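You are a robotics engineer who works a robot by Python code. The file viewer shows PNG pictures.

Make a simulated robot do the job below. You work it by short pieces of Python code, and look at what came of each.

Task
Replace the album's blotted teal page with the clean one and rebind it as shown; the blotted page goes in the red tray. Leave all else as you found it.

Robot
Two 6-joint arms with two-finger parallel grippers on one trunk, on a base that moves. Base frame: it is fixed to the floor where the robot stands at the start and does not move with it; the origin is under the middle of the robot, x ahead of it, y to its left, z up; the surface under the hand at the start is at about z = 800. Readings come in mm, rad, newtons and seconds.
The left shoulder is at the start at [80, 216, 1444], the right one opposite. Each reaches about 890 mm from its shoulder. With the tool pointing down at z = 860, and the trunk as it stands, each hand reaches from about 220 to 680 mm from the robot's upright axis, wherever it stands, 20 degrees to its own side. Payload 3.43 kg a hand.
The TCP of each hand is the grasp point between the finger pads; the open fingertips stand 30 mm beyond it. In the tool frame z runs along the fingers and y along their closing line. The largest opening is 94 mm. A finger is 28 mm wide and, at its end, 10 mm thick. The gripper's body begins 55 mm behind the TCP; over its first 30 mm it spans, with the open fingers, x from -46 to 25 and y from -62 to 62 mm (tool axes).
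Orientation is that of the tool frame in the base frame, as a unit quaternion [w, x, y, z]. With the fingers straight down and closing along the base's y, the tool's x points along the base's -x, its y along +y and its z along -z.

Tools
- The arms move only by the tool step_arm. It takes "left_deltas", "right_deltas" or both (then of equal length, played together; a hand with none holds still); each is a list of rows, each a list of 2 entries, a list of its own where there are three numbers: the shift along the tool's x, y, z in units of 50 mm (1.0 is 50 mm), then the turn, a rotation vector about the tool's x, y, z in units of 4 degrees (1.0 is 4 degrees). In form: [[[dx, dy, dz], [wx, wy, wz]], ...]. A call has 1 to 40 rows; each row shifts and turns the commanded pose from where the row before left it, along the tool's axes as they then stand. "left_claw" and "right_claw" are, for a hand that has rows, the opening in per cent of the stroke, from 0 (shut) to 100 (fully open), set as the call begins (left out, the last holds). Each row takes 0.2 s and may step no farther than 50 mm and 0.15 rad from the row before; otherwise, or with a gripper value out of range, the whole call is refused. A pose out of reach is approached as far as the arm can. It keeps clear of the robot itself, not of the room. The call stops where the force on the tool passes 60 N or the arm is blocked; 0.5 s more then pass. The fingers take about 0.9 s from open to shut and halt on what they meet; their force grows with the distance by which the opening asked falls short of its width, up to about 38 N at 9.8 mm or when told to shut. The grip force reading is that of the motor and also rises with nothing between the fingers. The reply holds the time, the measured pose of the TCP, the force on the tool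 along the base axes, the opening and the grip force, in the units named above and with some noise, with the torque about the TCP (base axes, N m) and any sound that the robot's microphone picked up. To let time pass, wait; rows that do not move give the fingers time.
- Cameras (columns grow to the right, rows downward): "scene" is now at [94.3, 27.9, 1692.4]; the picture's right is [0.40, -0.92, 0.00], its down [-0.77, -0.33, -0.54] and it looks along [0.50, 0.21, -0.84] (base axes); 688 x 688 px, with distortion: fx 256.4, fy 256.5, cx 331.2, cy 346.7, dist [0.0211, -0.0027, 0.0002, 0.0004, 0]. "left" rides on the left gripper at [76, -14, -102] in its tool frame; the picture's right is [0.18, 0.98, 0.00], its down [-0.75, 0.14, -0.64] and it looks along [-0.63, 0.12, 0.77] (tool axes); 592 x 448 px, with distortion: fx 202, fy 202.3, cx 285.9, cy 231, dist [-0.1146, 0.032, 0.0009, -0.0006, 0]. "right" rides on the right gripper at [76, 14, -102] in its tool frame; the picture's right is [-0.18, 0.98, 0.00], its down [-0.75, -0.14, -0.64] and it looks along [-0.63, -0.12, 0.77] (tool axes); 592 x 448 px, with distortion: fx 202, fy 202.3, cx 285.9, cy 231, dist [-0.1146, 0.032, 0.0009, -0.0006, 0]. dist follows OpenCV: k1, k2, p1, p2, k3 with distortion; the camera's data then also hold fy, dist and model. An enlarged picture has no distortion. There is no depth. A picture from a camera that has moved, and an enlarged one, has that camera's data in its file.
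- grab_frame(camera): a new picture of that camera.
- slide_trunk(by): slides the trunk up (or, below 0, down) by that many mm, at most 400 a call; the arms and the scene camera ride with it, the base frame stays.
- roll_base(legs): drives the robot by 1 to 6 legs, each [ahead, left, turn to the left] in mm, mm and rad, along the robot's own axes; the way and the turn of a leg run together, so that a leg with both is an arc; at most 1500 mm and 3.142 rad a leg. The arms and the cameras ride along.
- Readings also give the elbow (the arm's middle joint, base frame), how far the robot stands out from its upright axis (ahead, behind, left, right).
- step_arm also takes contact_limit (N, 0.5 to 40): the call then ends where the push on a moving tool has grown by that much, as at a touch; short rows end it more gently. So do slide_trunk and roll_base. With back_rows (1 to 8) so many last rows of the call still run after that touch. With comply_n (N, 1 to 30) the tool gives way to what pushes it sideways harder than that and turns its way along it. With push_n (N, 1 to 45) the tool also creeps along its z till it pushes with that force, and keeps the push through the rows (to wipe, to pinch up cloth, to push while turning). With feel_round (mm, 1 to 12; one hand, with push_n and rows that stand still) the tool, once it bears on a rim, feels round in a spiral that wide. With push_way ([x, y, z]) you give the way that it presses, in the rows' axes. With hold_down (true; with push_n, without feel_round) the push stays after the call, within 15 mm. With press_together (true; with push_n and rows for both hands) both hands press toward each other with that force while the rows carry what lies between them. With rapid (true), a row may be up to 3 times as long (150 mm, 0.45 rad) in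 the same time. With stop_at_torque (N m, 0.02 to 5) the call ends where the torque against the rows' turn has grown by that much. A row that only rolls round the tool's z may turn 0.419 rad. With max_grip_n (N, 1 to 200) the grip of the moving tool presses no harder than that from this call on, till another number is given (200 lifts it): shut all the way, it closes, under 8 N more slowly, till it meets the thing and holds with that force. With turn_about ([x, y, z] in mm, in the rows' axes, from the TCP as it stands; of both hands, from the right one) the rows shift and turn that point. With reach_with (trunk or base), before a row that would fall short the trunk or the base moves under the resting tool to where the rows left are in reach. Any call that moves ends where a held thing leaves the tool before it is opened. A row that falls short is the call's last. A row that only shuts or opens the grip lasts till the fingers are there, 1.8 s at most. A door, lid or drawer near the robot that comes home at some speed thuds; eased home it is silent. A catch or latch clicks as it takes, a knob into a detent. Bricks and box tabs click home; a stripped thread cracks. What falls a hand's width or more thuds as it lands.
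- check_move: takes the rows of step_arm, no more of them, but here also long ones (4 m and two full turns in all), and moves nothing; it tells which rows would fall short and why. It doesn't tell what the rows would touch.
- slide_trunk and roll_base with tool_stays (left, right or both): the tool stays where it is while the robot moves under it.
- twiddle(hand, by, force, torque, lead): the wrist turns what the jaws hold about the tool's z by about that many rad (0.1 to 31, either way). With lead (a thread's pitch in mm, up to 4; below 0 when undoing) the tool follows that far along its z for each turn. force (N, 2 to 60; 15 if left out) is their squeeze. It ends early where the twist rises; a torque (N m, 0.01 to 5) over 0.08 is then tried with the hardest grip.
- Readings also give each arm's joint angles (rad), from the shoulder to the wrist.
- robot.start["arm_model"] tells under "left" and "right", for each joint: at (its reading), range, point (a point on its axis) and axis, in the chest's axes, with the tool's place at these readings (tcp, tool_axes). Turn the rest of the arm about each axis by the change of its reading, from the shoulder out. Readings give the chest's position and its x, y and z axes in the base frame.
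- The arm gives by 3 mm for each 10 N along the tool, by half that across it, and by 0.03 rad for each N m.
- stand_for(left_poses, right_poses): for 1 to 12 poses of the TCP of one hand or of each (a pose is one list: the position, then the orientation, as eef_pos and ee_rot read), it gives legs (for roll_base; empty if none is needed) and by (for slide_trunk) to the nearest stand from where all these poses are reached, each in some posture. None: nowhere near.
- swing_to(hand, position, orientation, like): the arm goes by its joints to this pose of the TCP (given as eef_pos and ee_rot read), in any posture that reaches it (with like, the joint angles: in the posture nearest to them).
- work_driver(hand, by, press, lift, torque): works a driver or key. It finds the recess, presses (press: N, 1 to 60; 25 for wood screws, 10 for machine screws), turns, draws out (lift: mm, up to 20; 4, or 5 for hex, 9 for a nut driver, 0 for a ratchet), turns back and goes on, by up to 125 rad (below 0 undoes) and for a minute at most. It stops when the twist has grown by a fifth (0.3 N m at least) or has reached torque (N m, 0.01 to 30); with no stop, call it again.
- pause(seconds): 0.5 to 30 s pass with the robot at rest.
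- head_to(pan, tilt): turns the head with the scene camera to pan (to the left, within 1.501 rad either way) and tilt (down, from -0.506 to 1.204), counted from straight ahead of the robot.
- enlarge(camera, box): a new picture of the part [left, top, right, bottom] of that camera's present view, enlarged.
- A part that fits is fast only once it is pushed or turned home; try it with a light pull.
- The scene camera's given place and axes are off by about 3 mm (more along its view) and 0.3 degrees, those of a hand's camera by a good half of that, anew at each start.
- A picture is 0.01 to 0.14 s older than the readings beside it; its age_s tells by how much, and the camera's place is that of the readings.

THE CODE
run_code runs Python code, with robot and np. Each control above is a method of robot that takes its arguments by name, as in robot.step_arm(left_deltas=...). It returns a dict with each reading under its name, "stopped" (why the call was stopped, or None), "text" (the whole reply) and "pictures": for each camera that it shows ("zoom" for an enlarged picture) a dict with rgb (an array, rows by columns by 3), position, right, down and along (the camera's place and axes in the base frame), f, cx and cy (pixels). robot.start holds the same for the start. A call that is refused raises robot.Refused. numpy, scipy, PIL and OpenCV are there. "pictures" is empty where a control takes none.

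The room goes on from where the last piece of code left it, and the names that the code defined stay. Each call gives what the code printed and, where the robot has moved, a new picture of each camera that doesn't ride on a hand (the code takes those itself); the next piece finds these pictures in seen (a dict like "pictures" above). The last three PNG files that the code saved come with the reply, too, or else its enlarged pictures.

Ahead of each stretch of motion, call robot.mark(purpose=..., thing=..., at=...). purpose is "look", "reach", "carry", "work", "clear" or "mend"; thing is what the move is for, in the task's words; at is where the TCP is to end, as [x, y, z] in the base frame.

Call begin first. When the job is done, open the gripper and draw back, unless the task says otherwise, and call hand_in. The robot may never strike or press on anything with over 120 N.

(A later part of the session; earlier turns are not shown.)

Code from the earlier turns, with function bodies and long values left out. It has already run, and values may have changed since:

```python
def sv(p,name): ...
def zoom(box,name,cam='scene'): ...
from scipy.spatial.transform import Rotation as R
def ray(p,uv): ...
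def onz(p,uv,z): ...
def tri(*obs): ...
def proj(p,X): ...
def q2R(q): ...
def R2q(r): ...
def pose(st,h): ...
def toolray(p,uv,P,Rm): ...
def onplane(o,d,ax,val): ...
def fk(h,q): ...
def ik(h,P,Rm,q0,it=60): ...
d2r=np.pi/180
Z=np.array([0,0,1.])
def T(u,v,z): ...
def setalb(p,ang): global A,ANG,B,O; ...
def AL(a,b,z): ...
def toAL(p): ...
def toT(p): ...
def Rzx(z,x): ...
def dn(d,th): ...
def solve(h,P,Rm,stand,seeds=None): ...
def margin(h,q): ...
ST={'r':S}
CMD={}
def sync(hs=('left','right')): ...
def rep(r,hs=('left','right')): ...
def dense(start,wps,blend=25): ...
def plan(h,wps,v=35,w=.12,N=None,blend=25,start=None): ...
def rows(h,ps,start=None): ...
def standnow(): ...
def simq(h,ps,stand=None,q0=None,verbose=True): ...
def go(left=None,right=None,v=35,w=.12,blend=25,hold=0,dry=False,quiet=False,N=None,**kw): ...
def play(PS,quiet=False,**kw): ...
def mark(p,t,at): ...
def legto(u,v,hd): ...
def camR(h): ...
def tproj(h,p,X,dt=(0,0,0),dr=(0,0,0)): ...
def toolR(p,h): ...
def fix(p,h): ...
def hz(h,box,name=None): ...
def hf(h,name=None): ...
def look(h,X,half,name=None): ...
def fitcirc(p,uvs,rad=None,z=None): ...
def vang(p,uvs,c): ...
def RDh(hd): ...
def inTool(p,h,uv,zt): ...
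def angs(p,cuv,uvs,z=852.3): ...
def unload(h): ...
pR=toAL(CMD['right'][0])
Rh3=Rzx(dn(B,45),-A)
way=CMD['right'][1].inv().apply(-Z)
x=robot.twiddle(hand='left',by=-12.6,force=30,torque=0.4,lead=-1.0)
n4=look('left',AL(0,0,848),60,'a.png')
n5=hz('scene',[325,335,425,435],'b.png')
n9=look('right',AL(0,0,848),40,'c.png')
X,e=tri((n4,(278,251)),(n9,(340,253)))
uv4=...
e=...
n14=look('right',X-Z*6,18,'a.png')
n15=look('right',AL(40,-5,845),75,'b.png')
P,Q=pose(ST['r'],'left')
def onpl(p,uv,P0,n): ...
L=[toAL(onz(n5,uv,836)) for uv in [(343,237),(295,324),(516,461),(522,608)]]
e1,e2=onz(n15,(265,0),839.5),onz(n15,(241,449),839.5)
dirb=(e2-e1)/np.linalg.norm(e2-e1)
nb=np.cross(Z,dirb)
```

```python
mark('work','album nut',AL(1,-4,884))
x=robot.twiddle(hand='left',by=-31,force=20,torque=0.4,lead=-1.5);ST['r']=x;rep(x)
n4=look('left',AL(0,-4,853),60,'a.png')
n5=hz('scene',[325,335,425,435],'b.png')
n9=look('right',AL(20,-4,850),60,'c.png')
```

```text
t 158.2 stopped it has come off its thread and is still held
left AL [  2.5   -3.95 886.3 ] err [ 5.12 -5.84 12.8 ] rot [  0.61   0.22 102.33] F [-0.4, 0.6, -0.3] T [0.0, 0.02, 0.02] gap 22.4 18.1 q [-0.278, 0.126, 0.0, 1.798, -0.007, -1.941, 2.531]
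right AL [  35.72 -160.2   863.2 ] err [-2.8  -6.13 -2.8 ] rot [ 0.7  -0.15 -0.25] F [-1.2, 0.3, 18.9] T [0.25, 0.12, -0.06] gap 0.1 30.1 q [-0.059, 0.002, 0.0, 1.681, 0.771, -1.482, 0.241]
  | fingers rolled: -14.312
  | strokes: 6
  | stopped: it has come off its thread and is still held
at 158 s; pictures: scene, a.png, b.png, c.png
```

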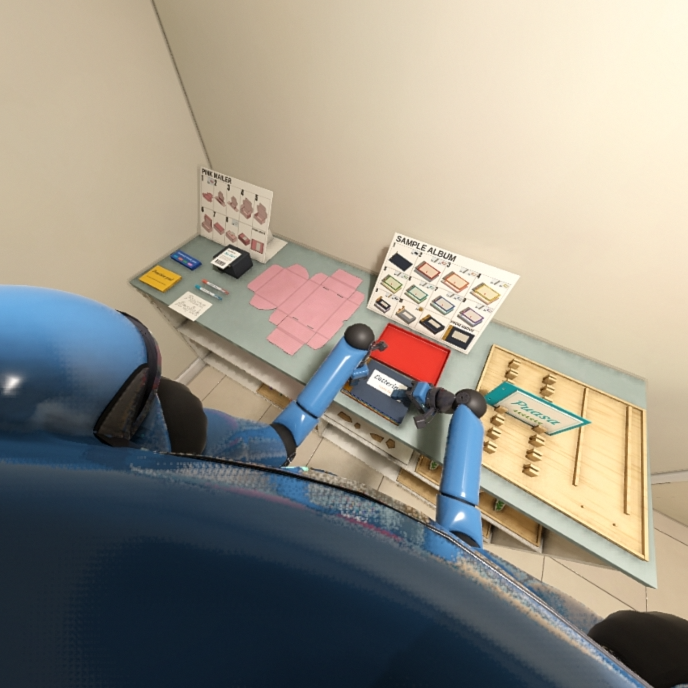

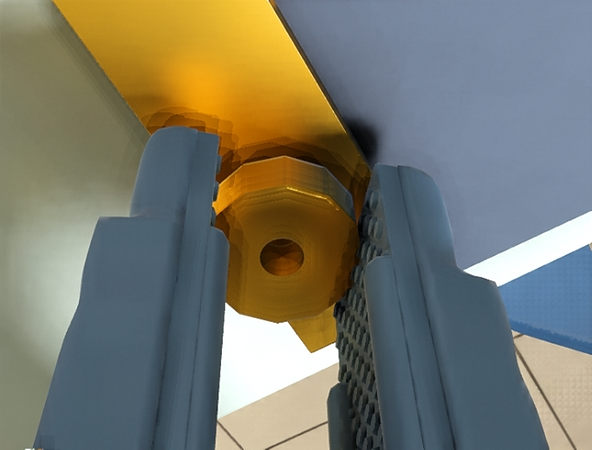

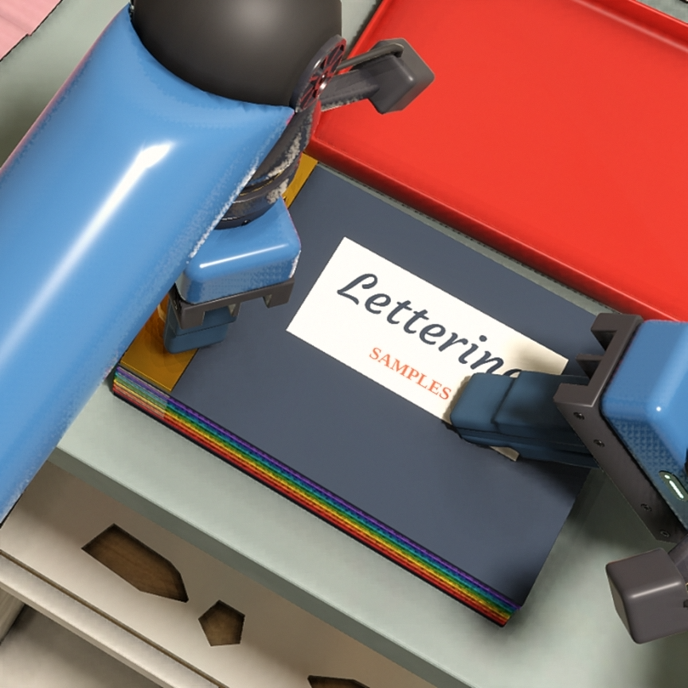

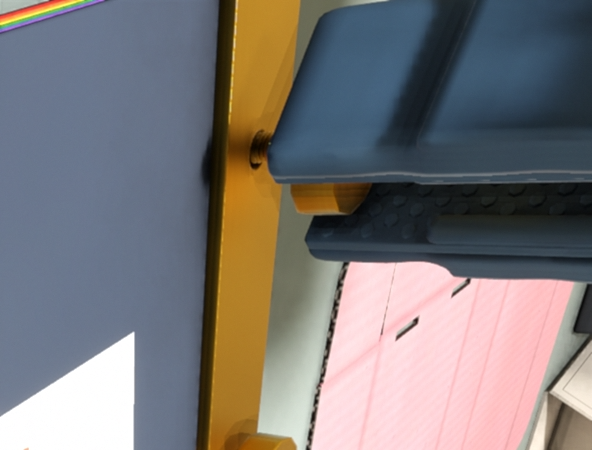

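```python
for zt in (17,19,21,23): print(zt,inTool(n4,'left',(282,257),zt))
sync(('left',));pL=toAL(CMD['left'][0])
n16=look('right',AL(1,-4,850),20,'a.png')
mark('carry','album nut',AL(10,115,836))
Lw=[(AL(pL[0],pL[1],900),CMD['left'][1],6),(AL(10,115,895),RDh(40),40),(AL(10,115,842),RDh(17))]
go(left=Lw,dry=True,w=.14)
x=go(left=Lw,w=.14)
x=go(left=[(AL(10,115,830),RDh(17))],v=2.5,contact_limit=2.5)
n4=look('left',AL(10,115,808),60,'b.png')
```

```text
17 [ 2.62 -0.51 17.  ]
19 [ 1.4  -0.27 19.  ]
21 [ 0.18 -0.02 21.  ]
23 [-1.03  0.22 23.  ]
left n 20 maxerr 0.0 margin 0.03 maxdq 0.16 qend [ 0.03  0.14  0.    1.65  0.   -1.78 -0.16]
every row is in reach
t 162.6 stopped None
left AL [  8.09 118.15 842.2 ] err [-2.66  2.55  0.2 ] rot [0.11 0.02 0.02] F [0.8, 0.2, -0.8] T [0.03, 0.0, 0.0] gap 22.5 37.1 q [0.03, 0.133, 0.0, 1.649, 0.0, -1.784, -0.164]
  | left joints allow a turn about the tool's z of: [2.793, -3.142]
t 164.5 stopped stopped in row 7 (left hand): the force on the tool changed by as much as was asked; the commanded pose now lies on the row's line, as far along as the tool got
left AL [  9.56 116.3  832.7 ] err [-0.76  1.15  2.7 ] rot [ 0.13 -0.1   0.14] F [0.1, -0.6, -0.3] T [-0.02, -0.01, -0.01] gap 22.5 37.0 q [0.028, 0.131, 0.0, 1.623, 0.0, -1.756, -0.161]
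  | left joints allow a turn about the tool's z of: [2.793, -3.142]
  | stopped in row 7 (left hand): the force on the tool changed by as much as was asked; the commanded pose now lies on the row's line, as far along as the tool got
at 164 s; pictures: scene, a.png, b.png
```

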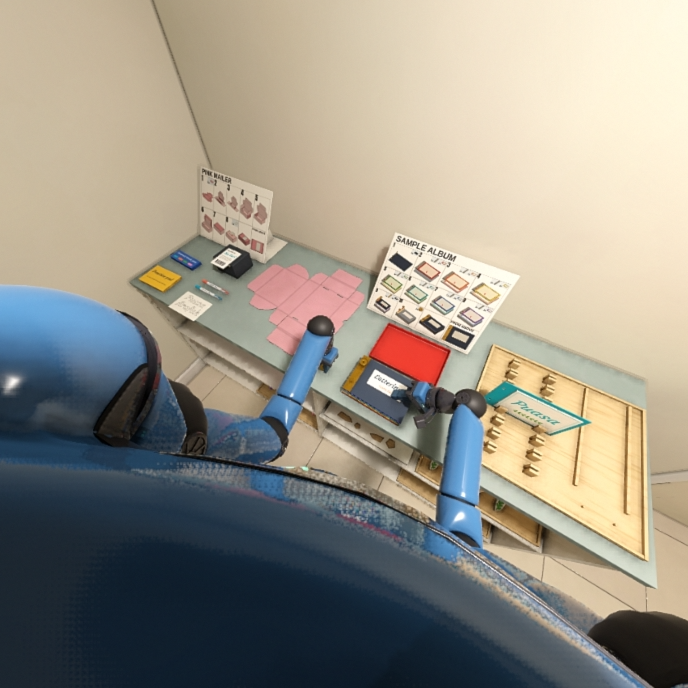

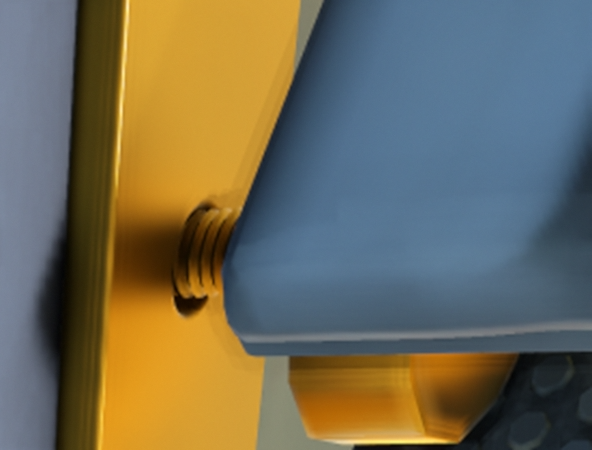

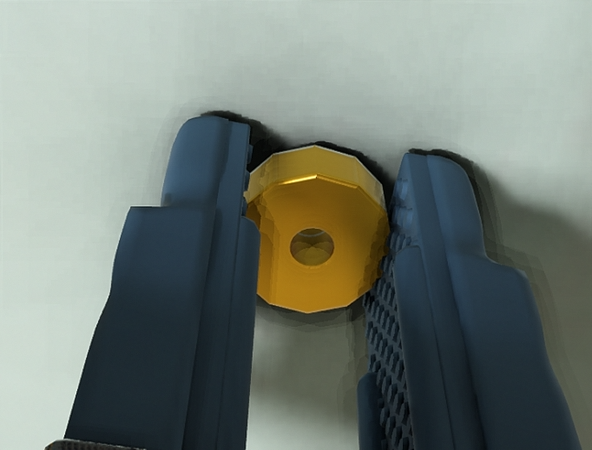

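```python
NUT1=CMD['left'][0].copy();NUT1R=CMD['left'][1]
setalb(AL(1.5,-4.2,0),16.7*d2r);RD=RDh(16.7)
mark('reach','far album nut',AL(80,0,890))
x=play({'left':[CMD['left']]*1},left_claw=42,quiet=True)
Lw=[(NUT1+Z*55,NUT1R,25),(AL(80,0,897),RD,10),(AL(80,0,889),RD)]
go(left=Lw,dry=True)
x=go(left=Lw)
n4=look('left',AL(70,0,848),60,'a.png')
n9=look('right',AL(40,0,850),70,'b.png')
print(proj(n4,AL(80,0,852)),proj(n9,[AL(80,0,852),AL(0,0,848)]))
```

```text
left n 8 maxerr 0.0 margin 0.09 maxdq 0.07 qend [-0.25  0.34  0.    1.52  0.   -1.86  0.11]
every row is in reach
t 167.2 stopped None
left AL [ 79.32  -0.09 887.3 ] err [-0.62 -0.28 -1.7 ] rot [-0.05  0.34 -0.15] F [-0.1, -0.4, 1.0] T [0.0, 0.0, -0.01] gap 39.4 0.1 q [-0.253, 0.335, 0.0, 1.52, 0.002, -1.864, 0.113]
  | left joints allow a turn about the tool's z of: [2.967, -2.793]
[[284.61 300.16]] [[272.53 370.9 ]
 [287.34  73.71]]
at 167 s; pictures: scene, a.png, b.png
```

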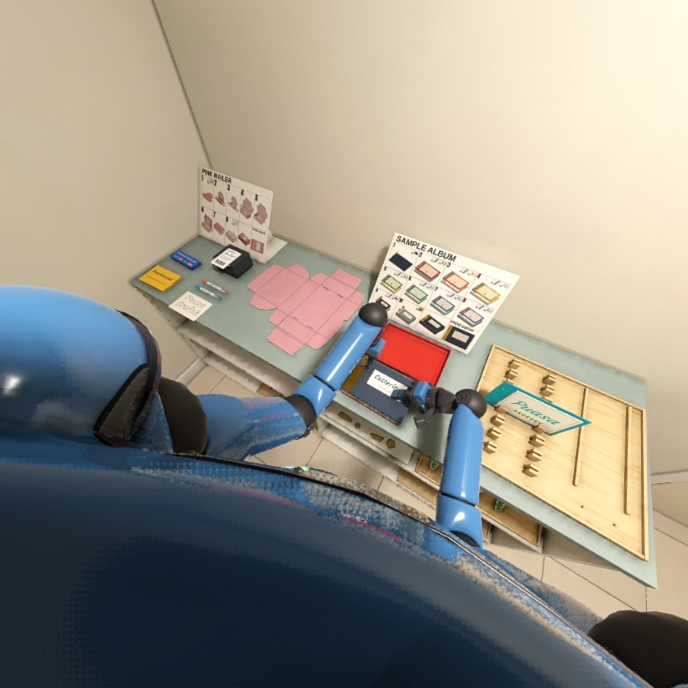

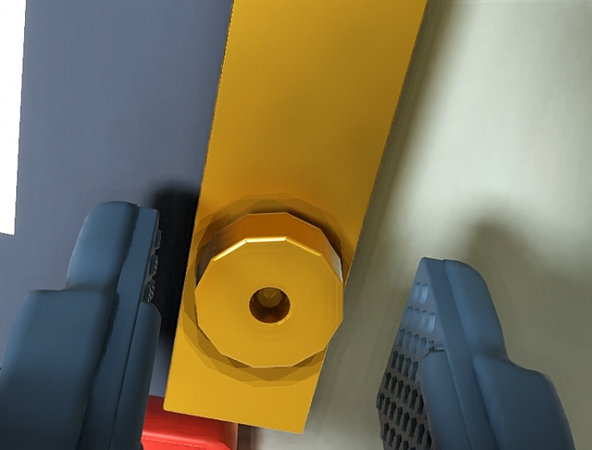

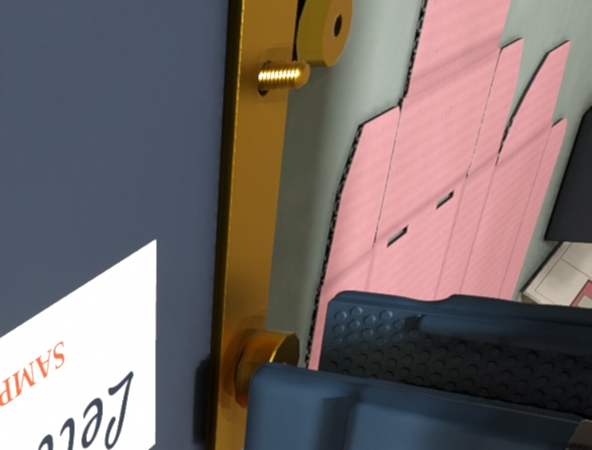

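```python
uv4=[(246,240),(287,239),(323,258),(343,289),(342,323),(325,351),(292,367),(254,367),(220,351),(199,324),(195,291),(212,260)]
for z in (852,854,856):
    c,e=fitcirc(n4,uv4,z=z);print(z,toAL([c[0],c[1],z]),round(c[2],2),round(e,2))
c,e=fitcirc(n4,uv4,z=854);c=np.array([c[0],c[1],875.2])
print('vertex',vang(n4,uv4,c))
print('post tip',toAL(onpl(n9,(310,72),AL(0,0,0),B)),toAL(onpl(n9,(262,78),AL(0,0,0),B)))
def err(h): return pose(ST['r'],h)[0]-CMD[h][0]
e=err('left');e[2]=-0.7
mark('reach','far album nut',c)
x=go(left=[(c-e,RD)],v=6)
n4=look('left',AL(80,0,848),50,'a.png')
```

```text
852 [ 81.6   -2.15 852.  ] 12.38 0.36
854 [ 80.49  -2.36 854.  ] 12.2 0.35
856 [ 79.38  -2.57 856.  ] 12.03 0.35
vertex 14.176143654264473
post tip [ -0.06   0.   853.53] [  0.61   0.   841.66]
t 168.7 stopped None
left AL [ 79.89  -3.08 874.3 ] err [-0.99 -1.15 -1.6 ] rot [-0.16  0.32 -0.15] F [-0.6, -0.4, 0.5] T [0.02, -0.02, 0.0] gap 39.4 0.0 q [-0.258, 0.333, 0.0, 1.478, 0.002, -1.82, 0.117]
  | left joints allow a turn about the tool's z of: [2.967, -2.793]
at 169 s; pictures: scene, a.png
```

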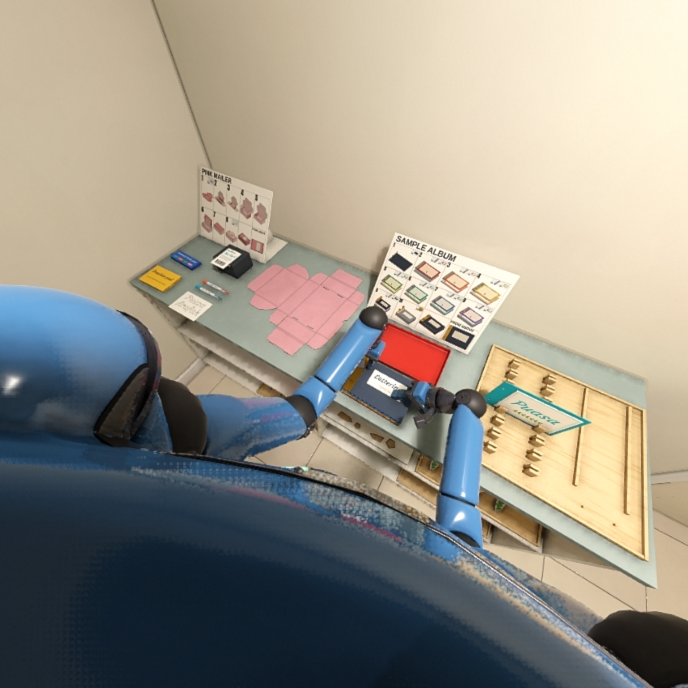

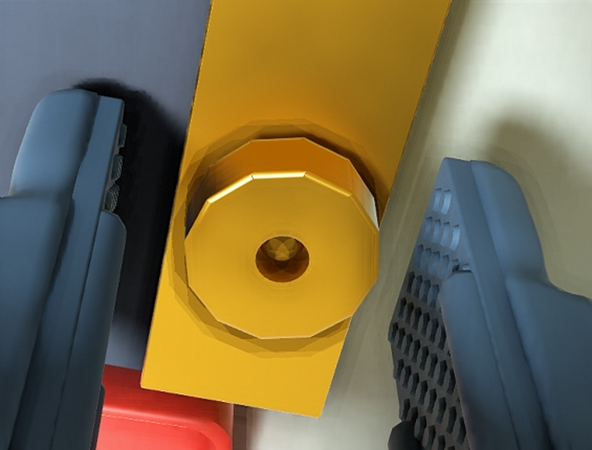

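```python
mark('work','far album nut',c+Z*10)
x=play({'left':[(CMD['left'][0]+Z*1.6+A*.6+B*.6,RD)]*4},left_claw=0)
if 21<x['left_finger_gap']<25.5:
    x=robot.twiddle(hand='left',by=-31,force=30,torque=0.5,lead=-1.5);ST['r']=x;rep(x)
n4=look('left',AL(80,0,853),60,'a.png')
n5=hz('scene',[325,335,425,435],'b.png')
n9=look('right',AL(40,0,850),70,'c.png')
```

```text
t 169.5 stopped None
left AL [ 81.04  -1.34 877.  ] err [-0.79  0.1  -0.5 ] rot [-0.05  0.34 -0.15] F [0.1, 2.4, 0.9] T [0.06, 0.04, -0.03] gap 24.0 38.2 q [-0.257, 0.335, 0.0, 1.482, 0.0, -1.824, 0.115]
  | left joints allow a turn about the tool's z of: [2.967, -2.793]
t 242.3 stopped None
left AL [ 79.18  -1.62 880.5 ] err [-2.49 -0.7   3.  ] rot [ -1.09  -0.76 139.87] F [0.2, 0.1, 0.5] T [0.0, -0.01, 0.01] gap 37.6 0.1 q [-0.255, 0.318, 0.0, 1.52, 0.002, -1.824, 2.557]
right AL [  29.53 -157.    863.2 ] err [-2.7  -6.13 -2.8 ] rot [ 0.69 -0.05 -0.21] F [-0.1, -0.2, 19.5] T [0.28, 0.07, 0.01] gap 0.1 28.7 q [-0.059, 0.002, 0.0, 1.681, 0.771, -1.482, 0.241]
  | fingers rolled: -18.151
  | strokes: 7
at 242 s; pictures: scene, a.png, b.png, c.png
```

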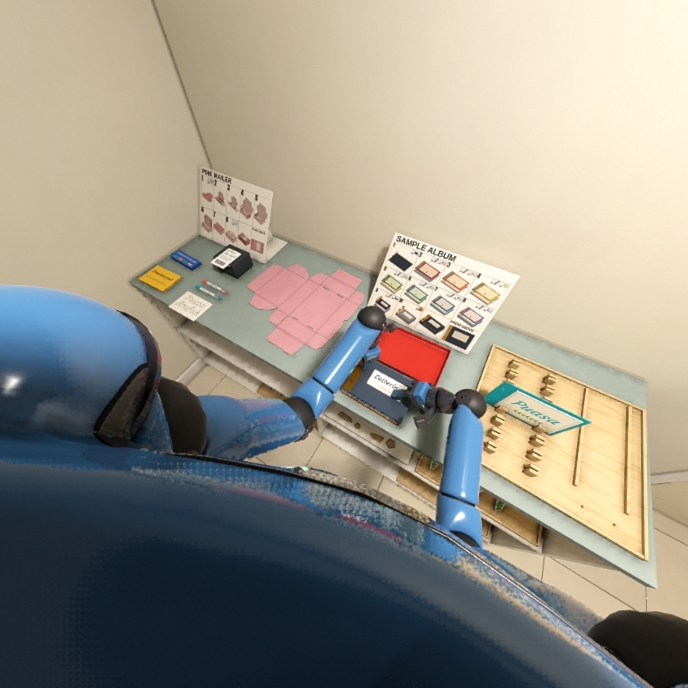

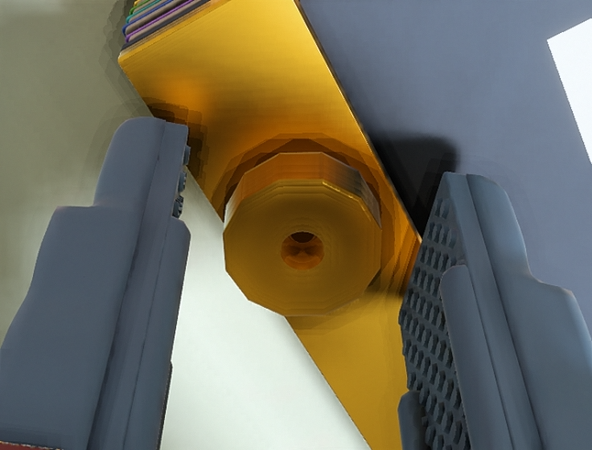

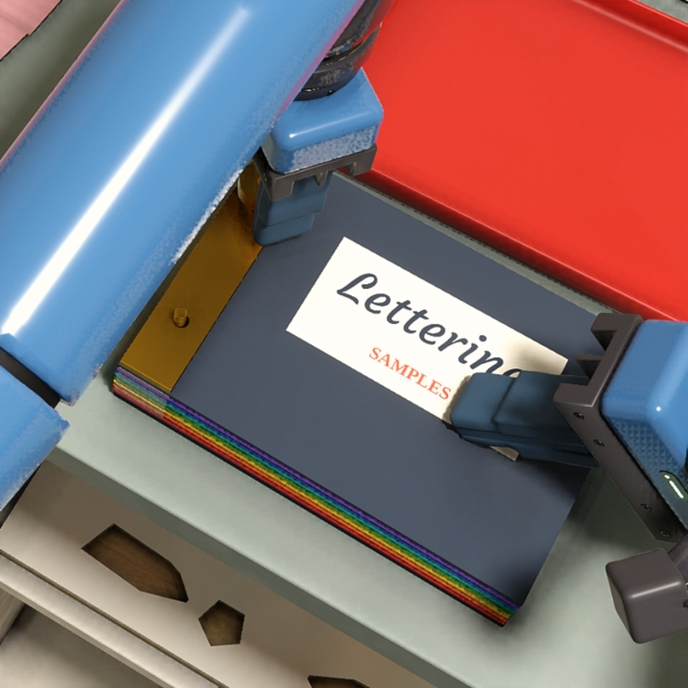

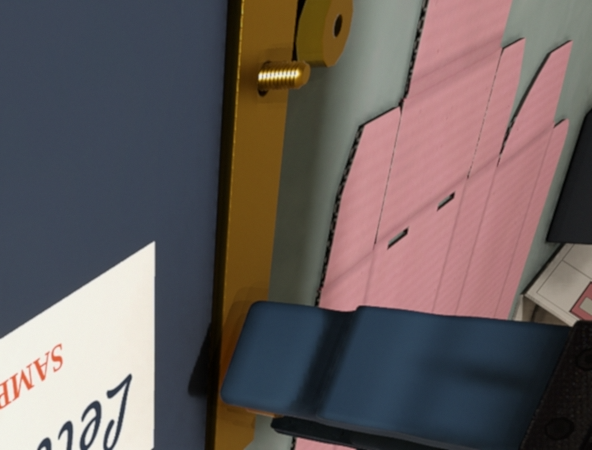

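```python
x=robot.twiddle(hand='left',by=-18,force=20,torque=0.5,lead=-1.5);ST['r']=x;rep(x)
n4=look('left',AL(80,0,858),60,'a.png')
n9=look('right',AL(40,0,850),70,'c.png')
```

```text
t 284.1 stopped it has come off its thread and is still held
left AL [ 79.03  -0.74 887.3 ] err [-2.89  0.1   9.8 ] rot [ -0.88  -1.18 140.11] F [-0.3, 0.1, -1.0] T [0.0, 0.02, 0.02] gap 23.8 17.7 q [-0.26, 0.321, 0.0, 1.538, -0.009, -1.843, 2.564]
right AL [  29.53 -157.    863.2 ] err [-2.7  -6.13 -2.8 ] rot [ 0.69 -0.05 -0.21] F [0.3, -0.3, 19.3] T [0.28, 0.06, 0.0] gap 0.1 29.3 q [-0.059, 0.002, 0.0, 1.681, 0.771, -1.482, 0.241]
  | fingers rolled: -9.425
  | strokes: 4
  | stopped: it has come off its thread and is still held
at 284 s; pictures: scene, a.png, c.png
```

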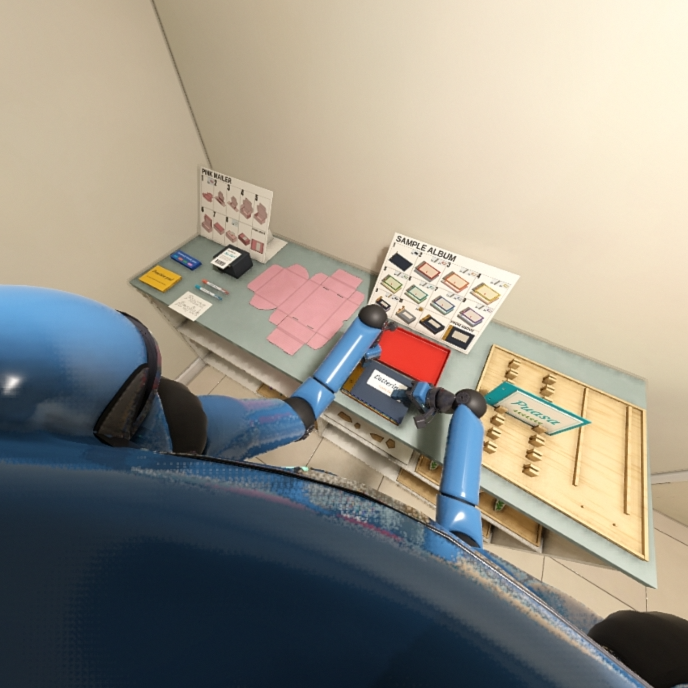

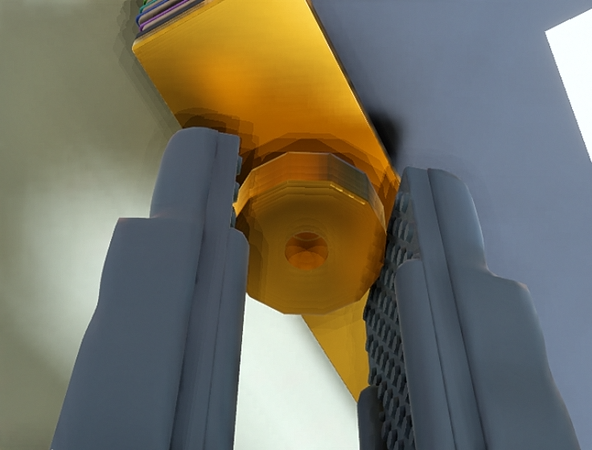

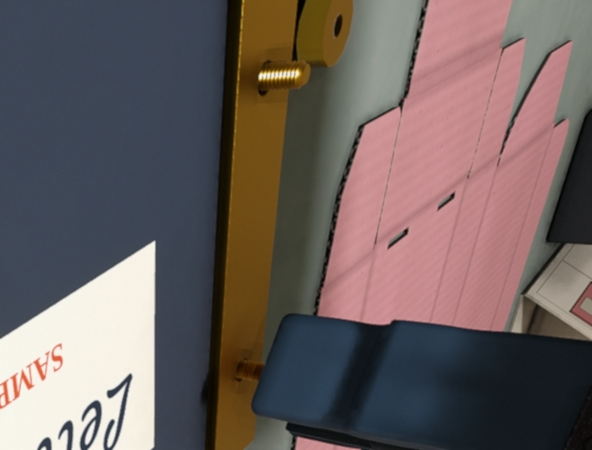

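```python
print(toAL(NUT1))
sync(('left',));pL=toAL(CMD['left'][0])
mark('carry','far album nut',AL(72,118,833))
Lw=[(AL(pL[0],pL[1],903),CMD['left'][1],6),(AL(72,118,895),RDh(40),40),(AL(72,118,839),RD)]
go(left=Lw,dry=True,w=.14)
x=go(left=Lw,w=.14)
x=go(left=[(AL(72,118,829),RD)],v=2.5,contact_limit=2.5)
n4=look('left',AL(72,118,808),80,'a.png')
n5=hz('scene',[325,335,425,435],'b.png')
n9=look('right',AL(40,0,850),70,'c.png')
```

```text
[ 11.74 120.2  832.7 ]
left n 20 maxerr 0.0 margin 0.12 maxdq 0.16 qend [ 0.01  0.3   0.    1.41  0.   -1.71 -0.14]
every row is in reach
t 288.7 stopped None
left AL [ 71.13 116.68 839.9 ] err [-0.45 -1.51  0.9 ] rot [0.11 0.02 0.21] F [-0.6, 0.1, -0.4] T [-0.04, 0.0, 0.0] gap 24.0 36.7 q [0.0, 0.302, 0.0, 1.415, -0.002, -1.721, -0.136]
  | left joints allow a turn about the tool's z of: [2.793, -3.142]
t 290.4 stopped stopped in row 6 (left hand): the force on the tool changed by as much as was asked; the commanded pose now lies on the row's line, as far along as the tool got
left AL [ 71.73 119.01 833.4 ] err [-0.55  0.89  4.4 ] rot [0.11 0.02 0.21] F [-0.9, 0.6, 0.6] T [0.02, 0.0, 0.0] gap 24.0 36.2 q [0.0, 0.3, 0.0, 1.4, -0.002, -1.703, -0.136]
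  | left joints allow a turn about the tool's z of: [2.793, -3.142]
  | stopped in row 6 (left hand): the force on the tool changed by as much as was asked; the commanded pose now lies on the row's line, as far along as the tool got
at 290 s; pictures: scene, a.png, b.png, c.png
```

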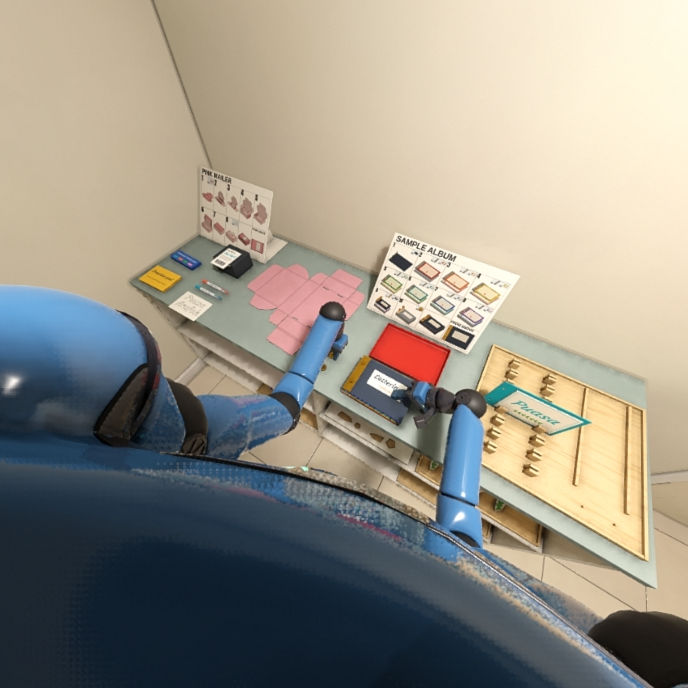

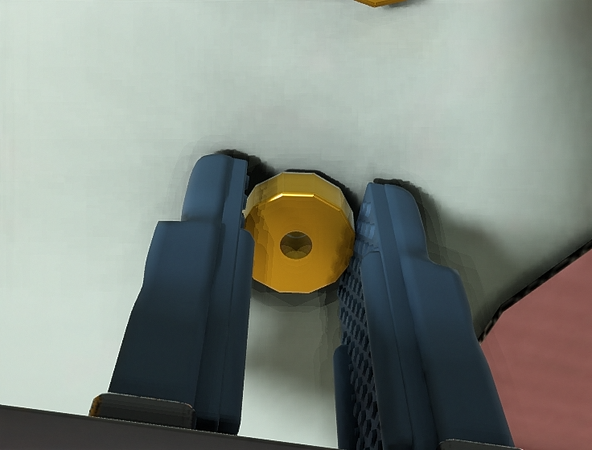

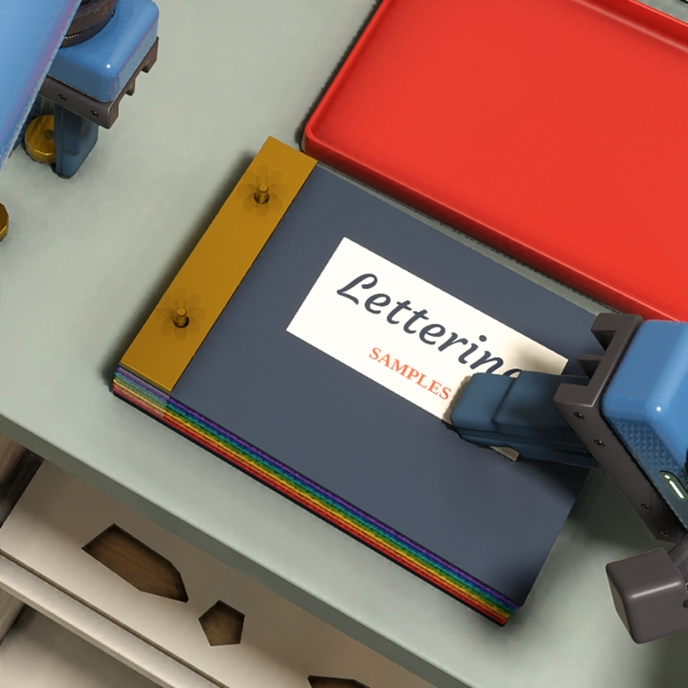

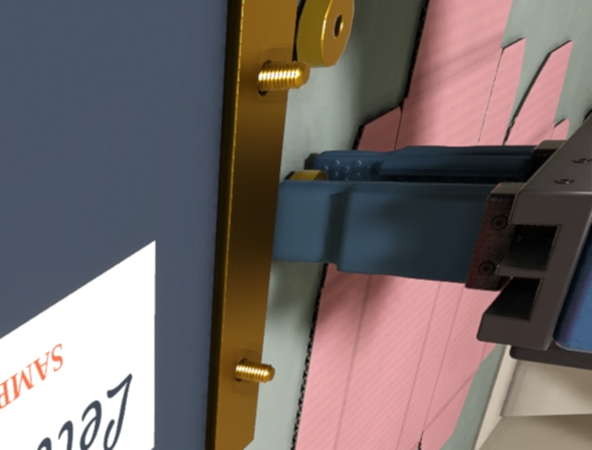

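```python
NUT2=CMD['left'][0].copy()
mark('reach','brass bar',AL(40,-1,880))
x=play({'left':[CMD['left']]*1},left_claw=43,quiet=True)
RB=RDh(15.5)
x=go(left=[(NUT2+Z*55,RD,25),(AL(40,-1,897),RB,12),(AL(40,-1,880),RB)])
n4=look('left',AL(25,0,842),85,'a.png')
n9=look('right',AL(40,0,845),70,'c.png')
```

```text
t 293.2 stopped None
left AL [ 40.87  -2.65 881.8 ] err [ 1.3  -1.33  1.8 ] rot [-0.13  0.1   0.13] F [0.0, 0.6, -0.1] T [0.0, -0.01, 0.03] gap 40.6 0.0 q [-0.271, 0.222, 0.0, 1.662, 0.002, -1.887, 0.112]
  | left joints allow a turn about the tool's z of: [2.967, -2.793]
at 293 s; pictures: scene, a.png, c.png
```

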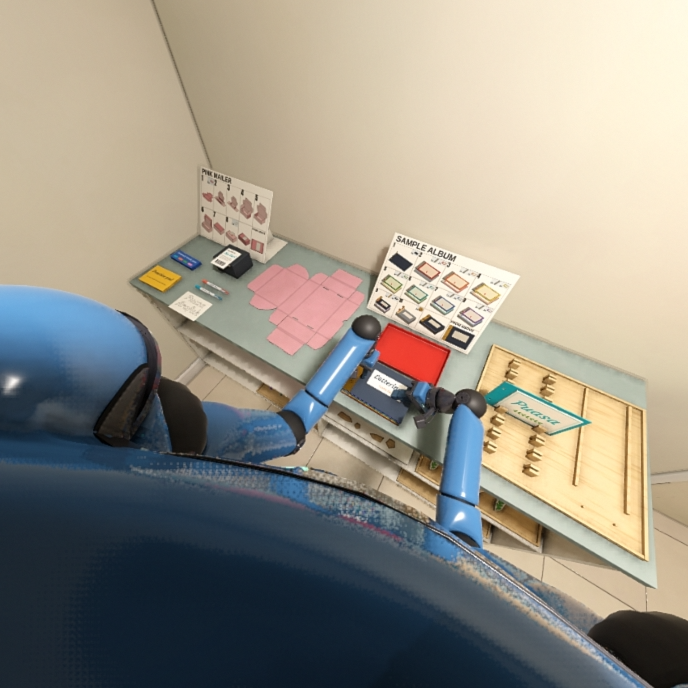

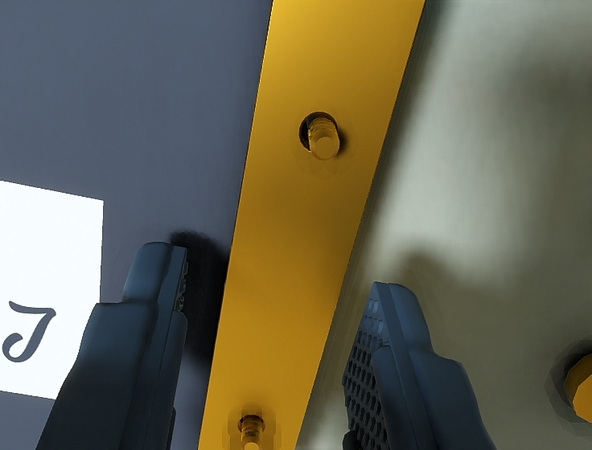

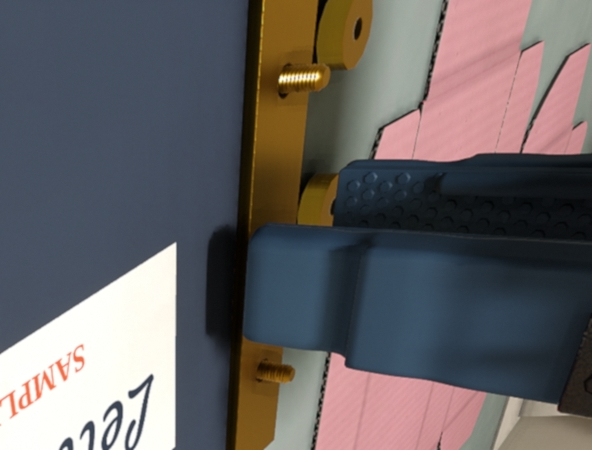

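```python
zb=841.5
E=[toAL(onz(n4,uv,zb)) for uv in [(273,0),(198,449),(425,0),(296,449)]];print(np.array(E))
print('angles',[np.degrees(np.arctan2((E[i+1]-E[i])[1],(E[i+1]-E[i])[0])) for i in (0,2)])
print('holes',toAL(onz(n4,(319,132),zb)),toAL(onz(n4,(251,425),zb)),'d',np.linalg.norm(onz(n4,(299,130),zb)-onz(n4,(339,135),zb)))
print('tip near',toAL(tri((n4,(325,146)),(n9,(329,76)))[0]),tri((n4,(325,146)),(n9,(329,76)))[1],'post d',np.linalg.norm(onz(n4,(309,140),850)-onz(n4,(340,144),850)))
n17=look('left',AL(0,0,846),22,'a.png')
```

```text
[[-19.49 -12.94 841.5 ]
 [ 92.77 -15.48 841.5 ]
 [-24.17  14.78 841.5 ]
 [ 88.01  12.73 841.5 ]]
angles [np.float64(-1.293982970806595), np.float64(-1.0486677505174022)]
holes [  1.6    0.44 841.5 ] [ 81.28  -1.59 841.5 ] d 8.401773227598808
tip near [  0.62   0.78 853.02] [0.31, 0.31] post d 6.192766662816911
at 293 s; pictures: a.png
```

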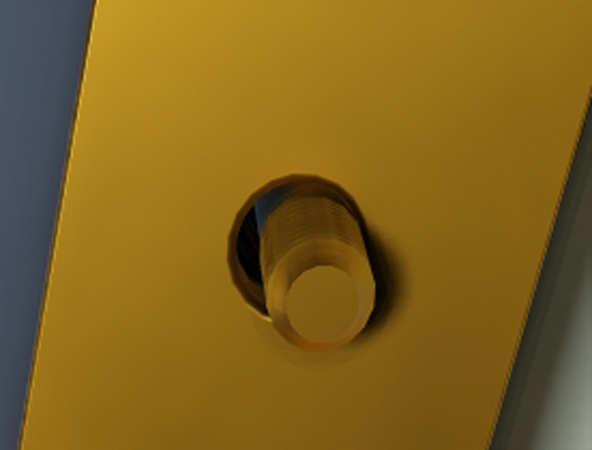

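```python
e=err('left');e[2]=1
mark('reach','brass bar',AL(41,-0.5,869))
x=go(left=[(AL(41,-0.6,872.5)-e,RB)],v=8,quiet=True)
x=go(left=[(AL(41,-0.6,865)-e,RB)],v=1.2,contact_limit=2.0)
n9=look('right',AL(40,-14,842),35,'c.png')
```

```text
t 296.5 stopped stopped in row 8 (left hand): the force on the tool changed by as much as was asked; the commanded pose now lies on the row's line, as far along as the tool got
left AL [ 40.06  -1.16 869.6 ] err [ 0.56 -2.13  5.6 ] rot [-0.13  0.1   0.13] F [0.0, 0.3, 0.9] T [0.01, -0.02, -0.01] gap 40.6 0.1 q [-0.264, 0.213, 0.0, 1.63, 0.003, -1.848, 0.106]
  | left joints allow a turn about the tool's z of: [2.967, -2.793]
  | stopped in row 8 (left hand): the force on the tool changed by as much as was asked; the commanded pose now lies on the row's line, as far along as the tool got
at 297 s; pictures: scene, c.png
```

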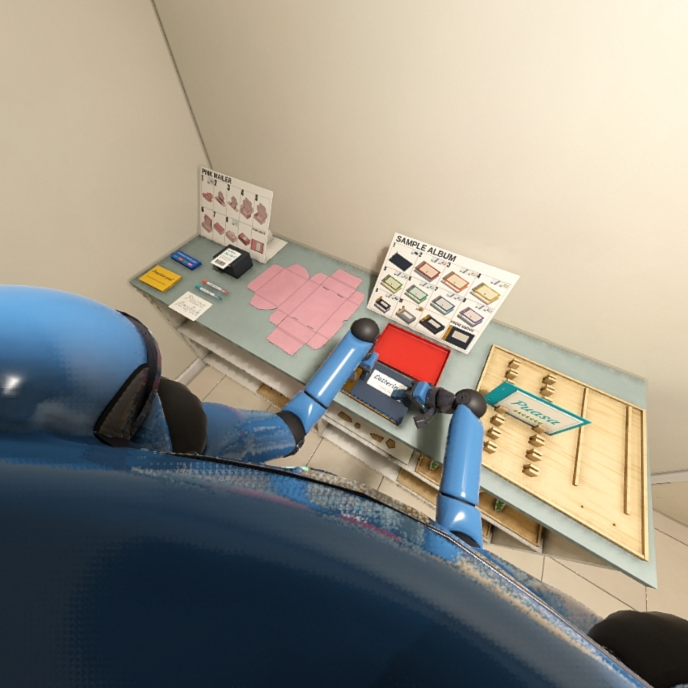

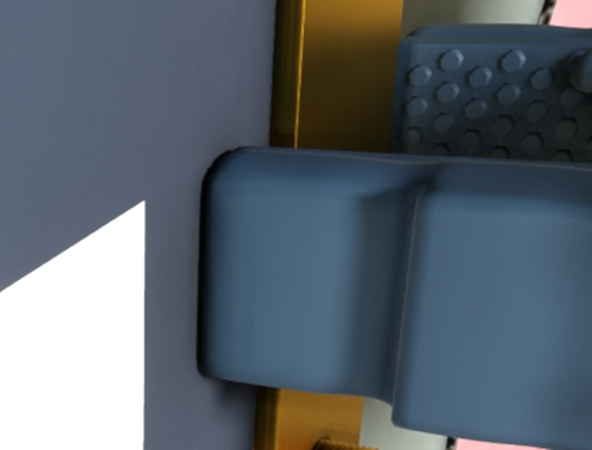

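```python
mark('carry','brass bar',AL(40,62,831))
x=play({'left':[(CMD['left'][0]+B*.6,RB)]*5},left_claw=0,max_grip_n=22)
BARPICK=pose(x,'left')
x=go(left=[(CMD['left'][0]+Z*20,RB)],v=5,contact_limit=6)
n4=look('left',AL(25,0,860),85,'a.png')
n9=look('right',AL(40,0,850),70,'c.png')
```

```text
t 297.7 stopped None
left AL [ 40.47  -0.13 868.6 ] err [ 0.27  0.53 -1.  ] rot [ 0.02 -0.11 -0.44] F [-0.3, 0.5, 1.6] T [-0.02, 0.05, -0.03] gap 27.9 15.0 q [-0.264, 0.213, 0.0, 1.632, 0.0, -1.845, 0.096]
  | left joints allow a turn about the tool's z of: [2.967, -2.793]
t 299.4 stopped None
left AL [ 40.37   0.21 888.8 ] err [ 0.07  0.83 -0.8 ] rot [ 0.03 -0.23 -0.44] F [0.4, -0.5, -1.9] T [0.0, 0.0, -0.01] gap 27.6 21.6 q [-0.264, 0.222, 0.0, 1.681, 0.0, -1.902, 0.096]
  | left joints allow a turn about the tool's z of: [2.967, -2.793]
at 299 s; pictures: scene, a.png, c.png
```

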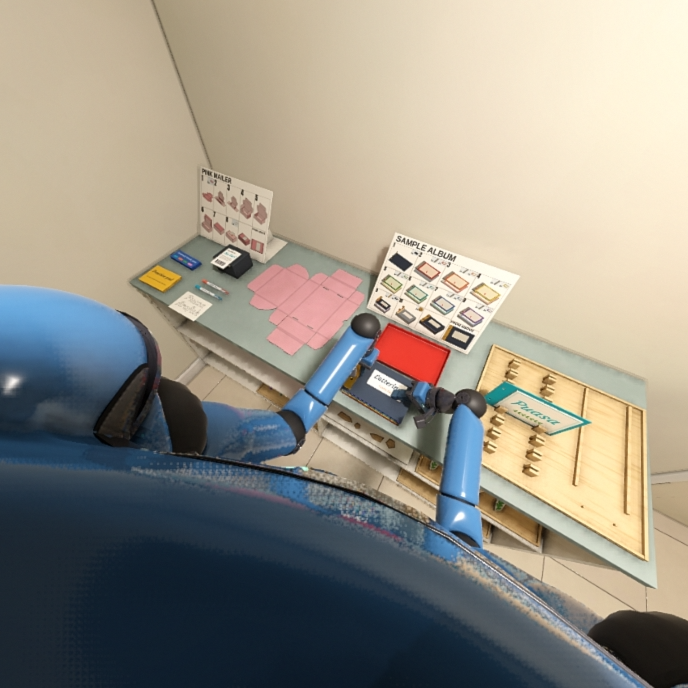

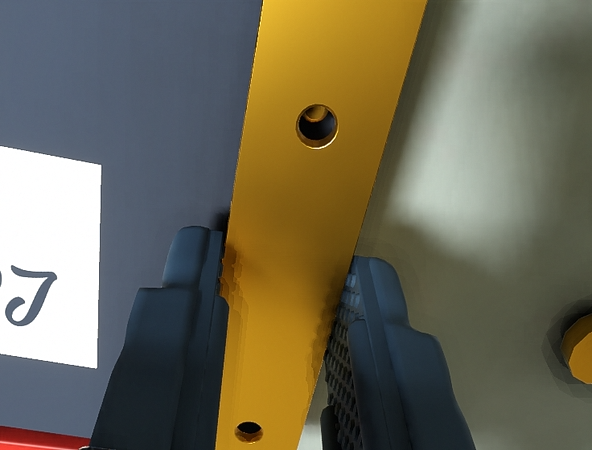

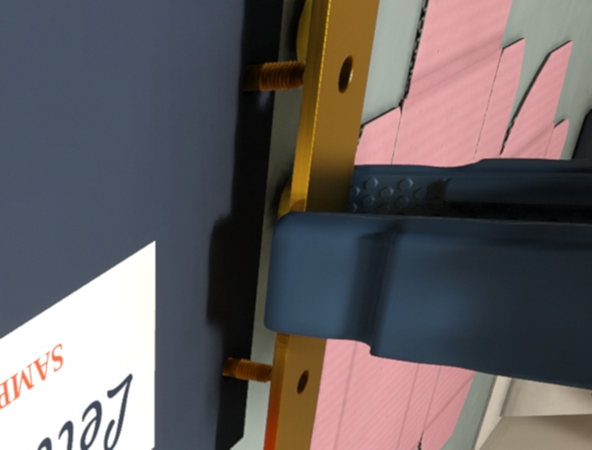

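```python
setalb(AL(0.7,0.7,0),15.1*d2r);RD=RDh(15.1)
def scoopR(th): return Rzx(dn(B,th),-A)
def scoopP(a,b,z,th,g):
    Q=scoopR(th);return AL(a,b,z)-Q.apply([0,-g/2,30]),Q
print(scoopR(30).apply([0,1,0]))
# internal right command lies below the reading by the push
P,Q=pose(ST['r'],'right');CMD['right']=(P-Z*4.5,R.from_rotvec([-.005,0,0])*Q)
pR=toAL(CMD['right'][0]);print(pR)
Ps,Qs=scoopP(40,-212,828,30,40)
Rw=[(AL(pR[0],pR[1]-3,880),CMD['right'][1],10),(Ps+Z*22-B*0,Qs,15),(Ps,Qs)]
Lw=[(AL(40,62,890),RB,20),(AL(40,62,836),RB)]
go(left=Lw,right=Rw,dry=True)
mark('carry','brass bar',AL(40,62,831))
x=go(left=Lw,right=Rw,v=25,right_claw=42.5)
x=go(left=[(AL(40,62,826),RB)],v=2,contact_limit=2.5)
s0=look('right',AL(10,-196,825),60,'a.png')
n5=hz('scene',[325,335,425,435],'b.png')
n4=look('left',AL(25,62,803),85,'c.png')
```

```text
[-0.13  0.48  0.87]
[  33.22 -156.84  858.7 ]
left n 6 maxerr 0.0 margin 0.10 maxdq 0.07 qend [-0.12  0.2   0.    1.54  0.   -1.74 -0.04]
right n 6 maxerr 0.0 margin 0.39 maxdq 0.11 qend [ 0.22  0.01  0.    1.53  1.05 -1.61 -0.05]
every row is in reach
t 302.0 stopped None
left AL [ 40.43  61.42 834.3 ] err [ 0.57 -0.45 -1.7 ] rot [ 0.03 -0.23 -0.44] F [0.0, 0.5, -1.2] T [-0.01, -0.01, 0.02] gap 27.6 22.7 q [-0.122, 0.202, 0.0, 1.538, 0.0, -1.738, -0.045]
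right AL [  40.52 -223.85  871.1 ] err [-0.57  4.12 10.78] rot [1.4  0.09 0.24] F [-5.3, 8.1, 38.1] T [0.83, 0.34, 0.03] gap 34.9 0.0 q [0.229, 0.01, 0.0, 1.553, 1.07, -1.623, -0.038]
  | left joints allow a turn about the tool's z of: [2.967, -2.967]
  | right joints allow a turn about the tool's z of: [2.967, -2.967]
t 303.7 stopped stopped in row 6 (left hand): the force on the tool changed by as much as was asked; the commanded pose now lies on the row's line, as far along as the tool got
left AL [ 41.09  62.69 830.4 ] err [0.87 0.95 4.4 ] rot [ 0.02 -0.11 -0.44] F [0.2, 0.0, -1.2] T [0.02, -0.01, -0.03] gap 27.6 22.3 q [-0.12, 0.202, 0.0, 1.525, 0.0, -1.728, -0.047]
  | left joints allow a turn about the tool's z of: [2.967, -2.967]
  | stopped in row 6 (left hand): the force on the tool changed by as much as was asked; the commanded pose now lies on the row's line, as far along as the tool got
at 304 s; pictures: scene, a.png, b.png, c.png
```

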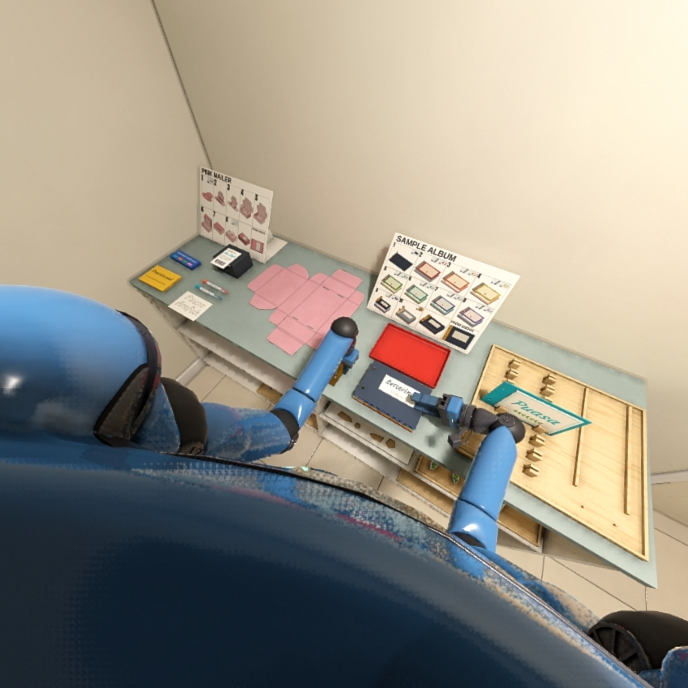

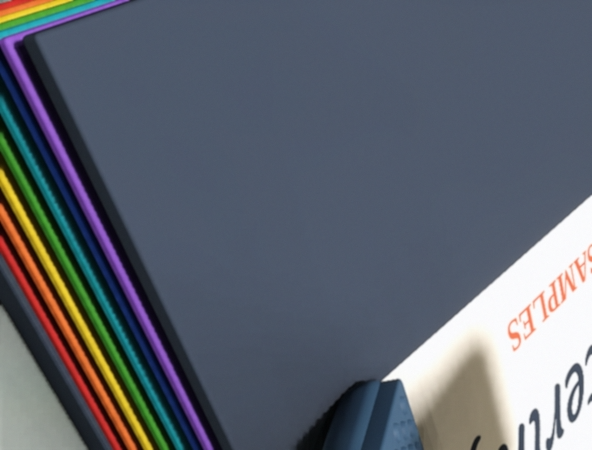

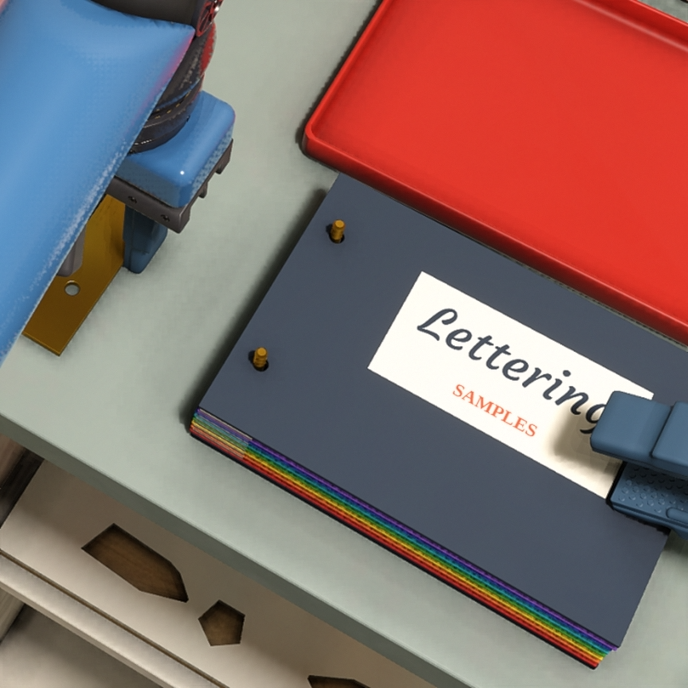

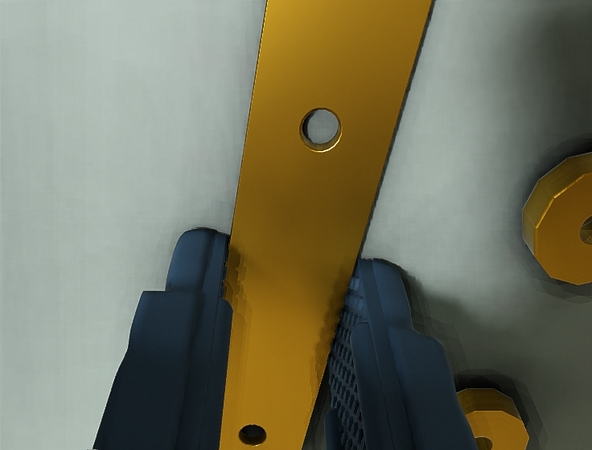

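```python
pn,pf=onz(n5,(260,364),838.5),onz(n5,(336,238),838.5);print(toAL(pn),toAL(pf),'orig',toAL([528.6,392.3,0]))
sh=3-toAL(pn)[1]-2.0
print('shift',sh)
Pc,Qc=CMD['right']
mark('mend','album',pose(ST['r'],'right')[0]+B*sh)
x=go(right=[(Pc+Z*7+B*3,Qc,2),(Pc+Z*7+B*(sh+3),Qc)],v=10)
n5=hz('scene',[325,335,425,435],'b.png')
```

```text
[  0.57 -41.36 838.5 ] [ 80.08 -40.   838.5 ] orig [7.03 6.73 0.  ]
shift 42.35646094208707
t 305.3 stopped None
right AL [  42.88 -182.85  879.5 ] err [ 2.84  0.53 12.18] rot [ 1.16 -0.04  0.19] F [-0.3, -3.2, 4.1] T [-0.11, -0.01, 0.02] gap 39.9 0.1 q [0.108, 0.007, 0.0, 1.592, 1.063, -1.532, 0.045]
  | right joints allow a turn about the tool's z of: [2.967, -2.967]
at 305 s; pictures: scene, b.png
```

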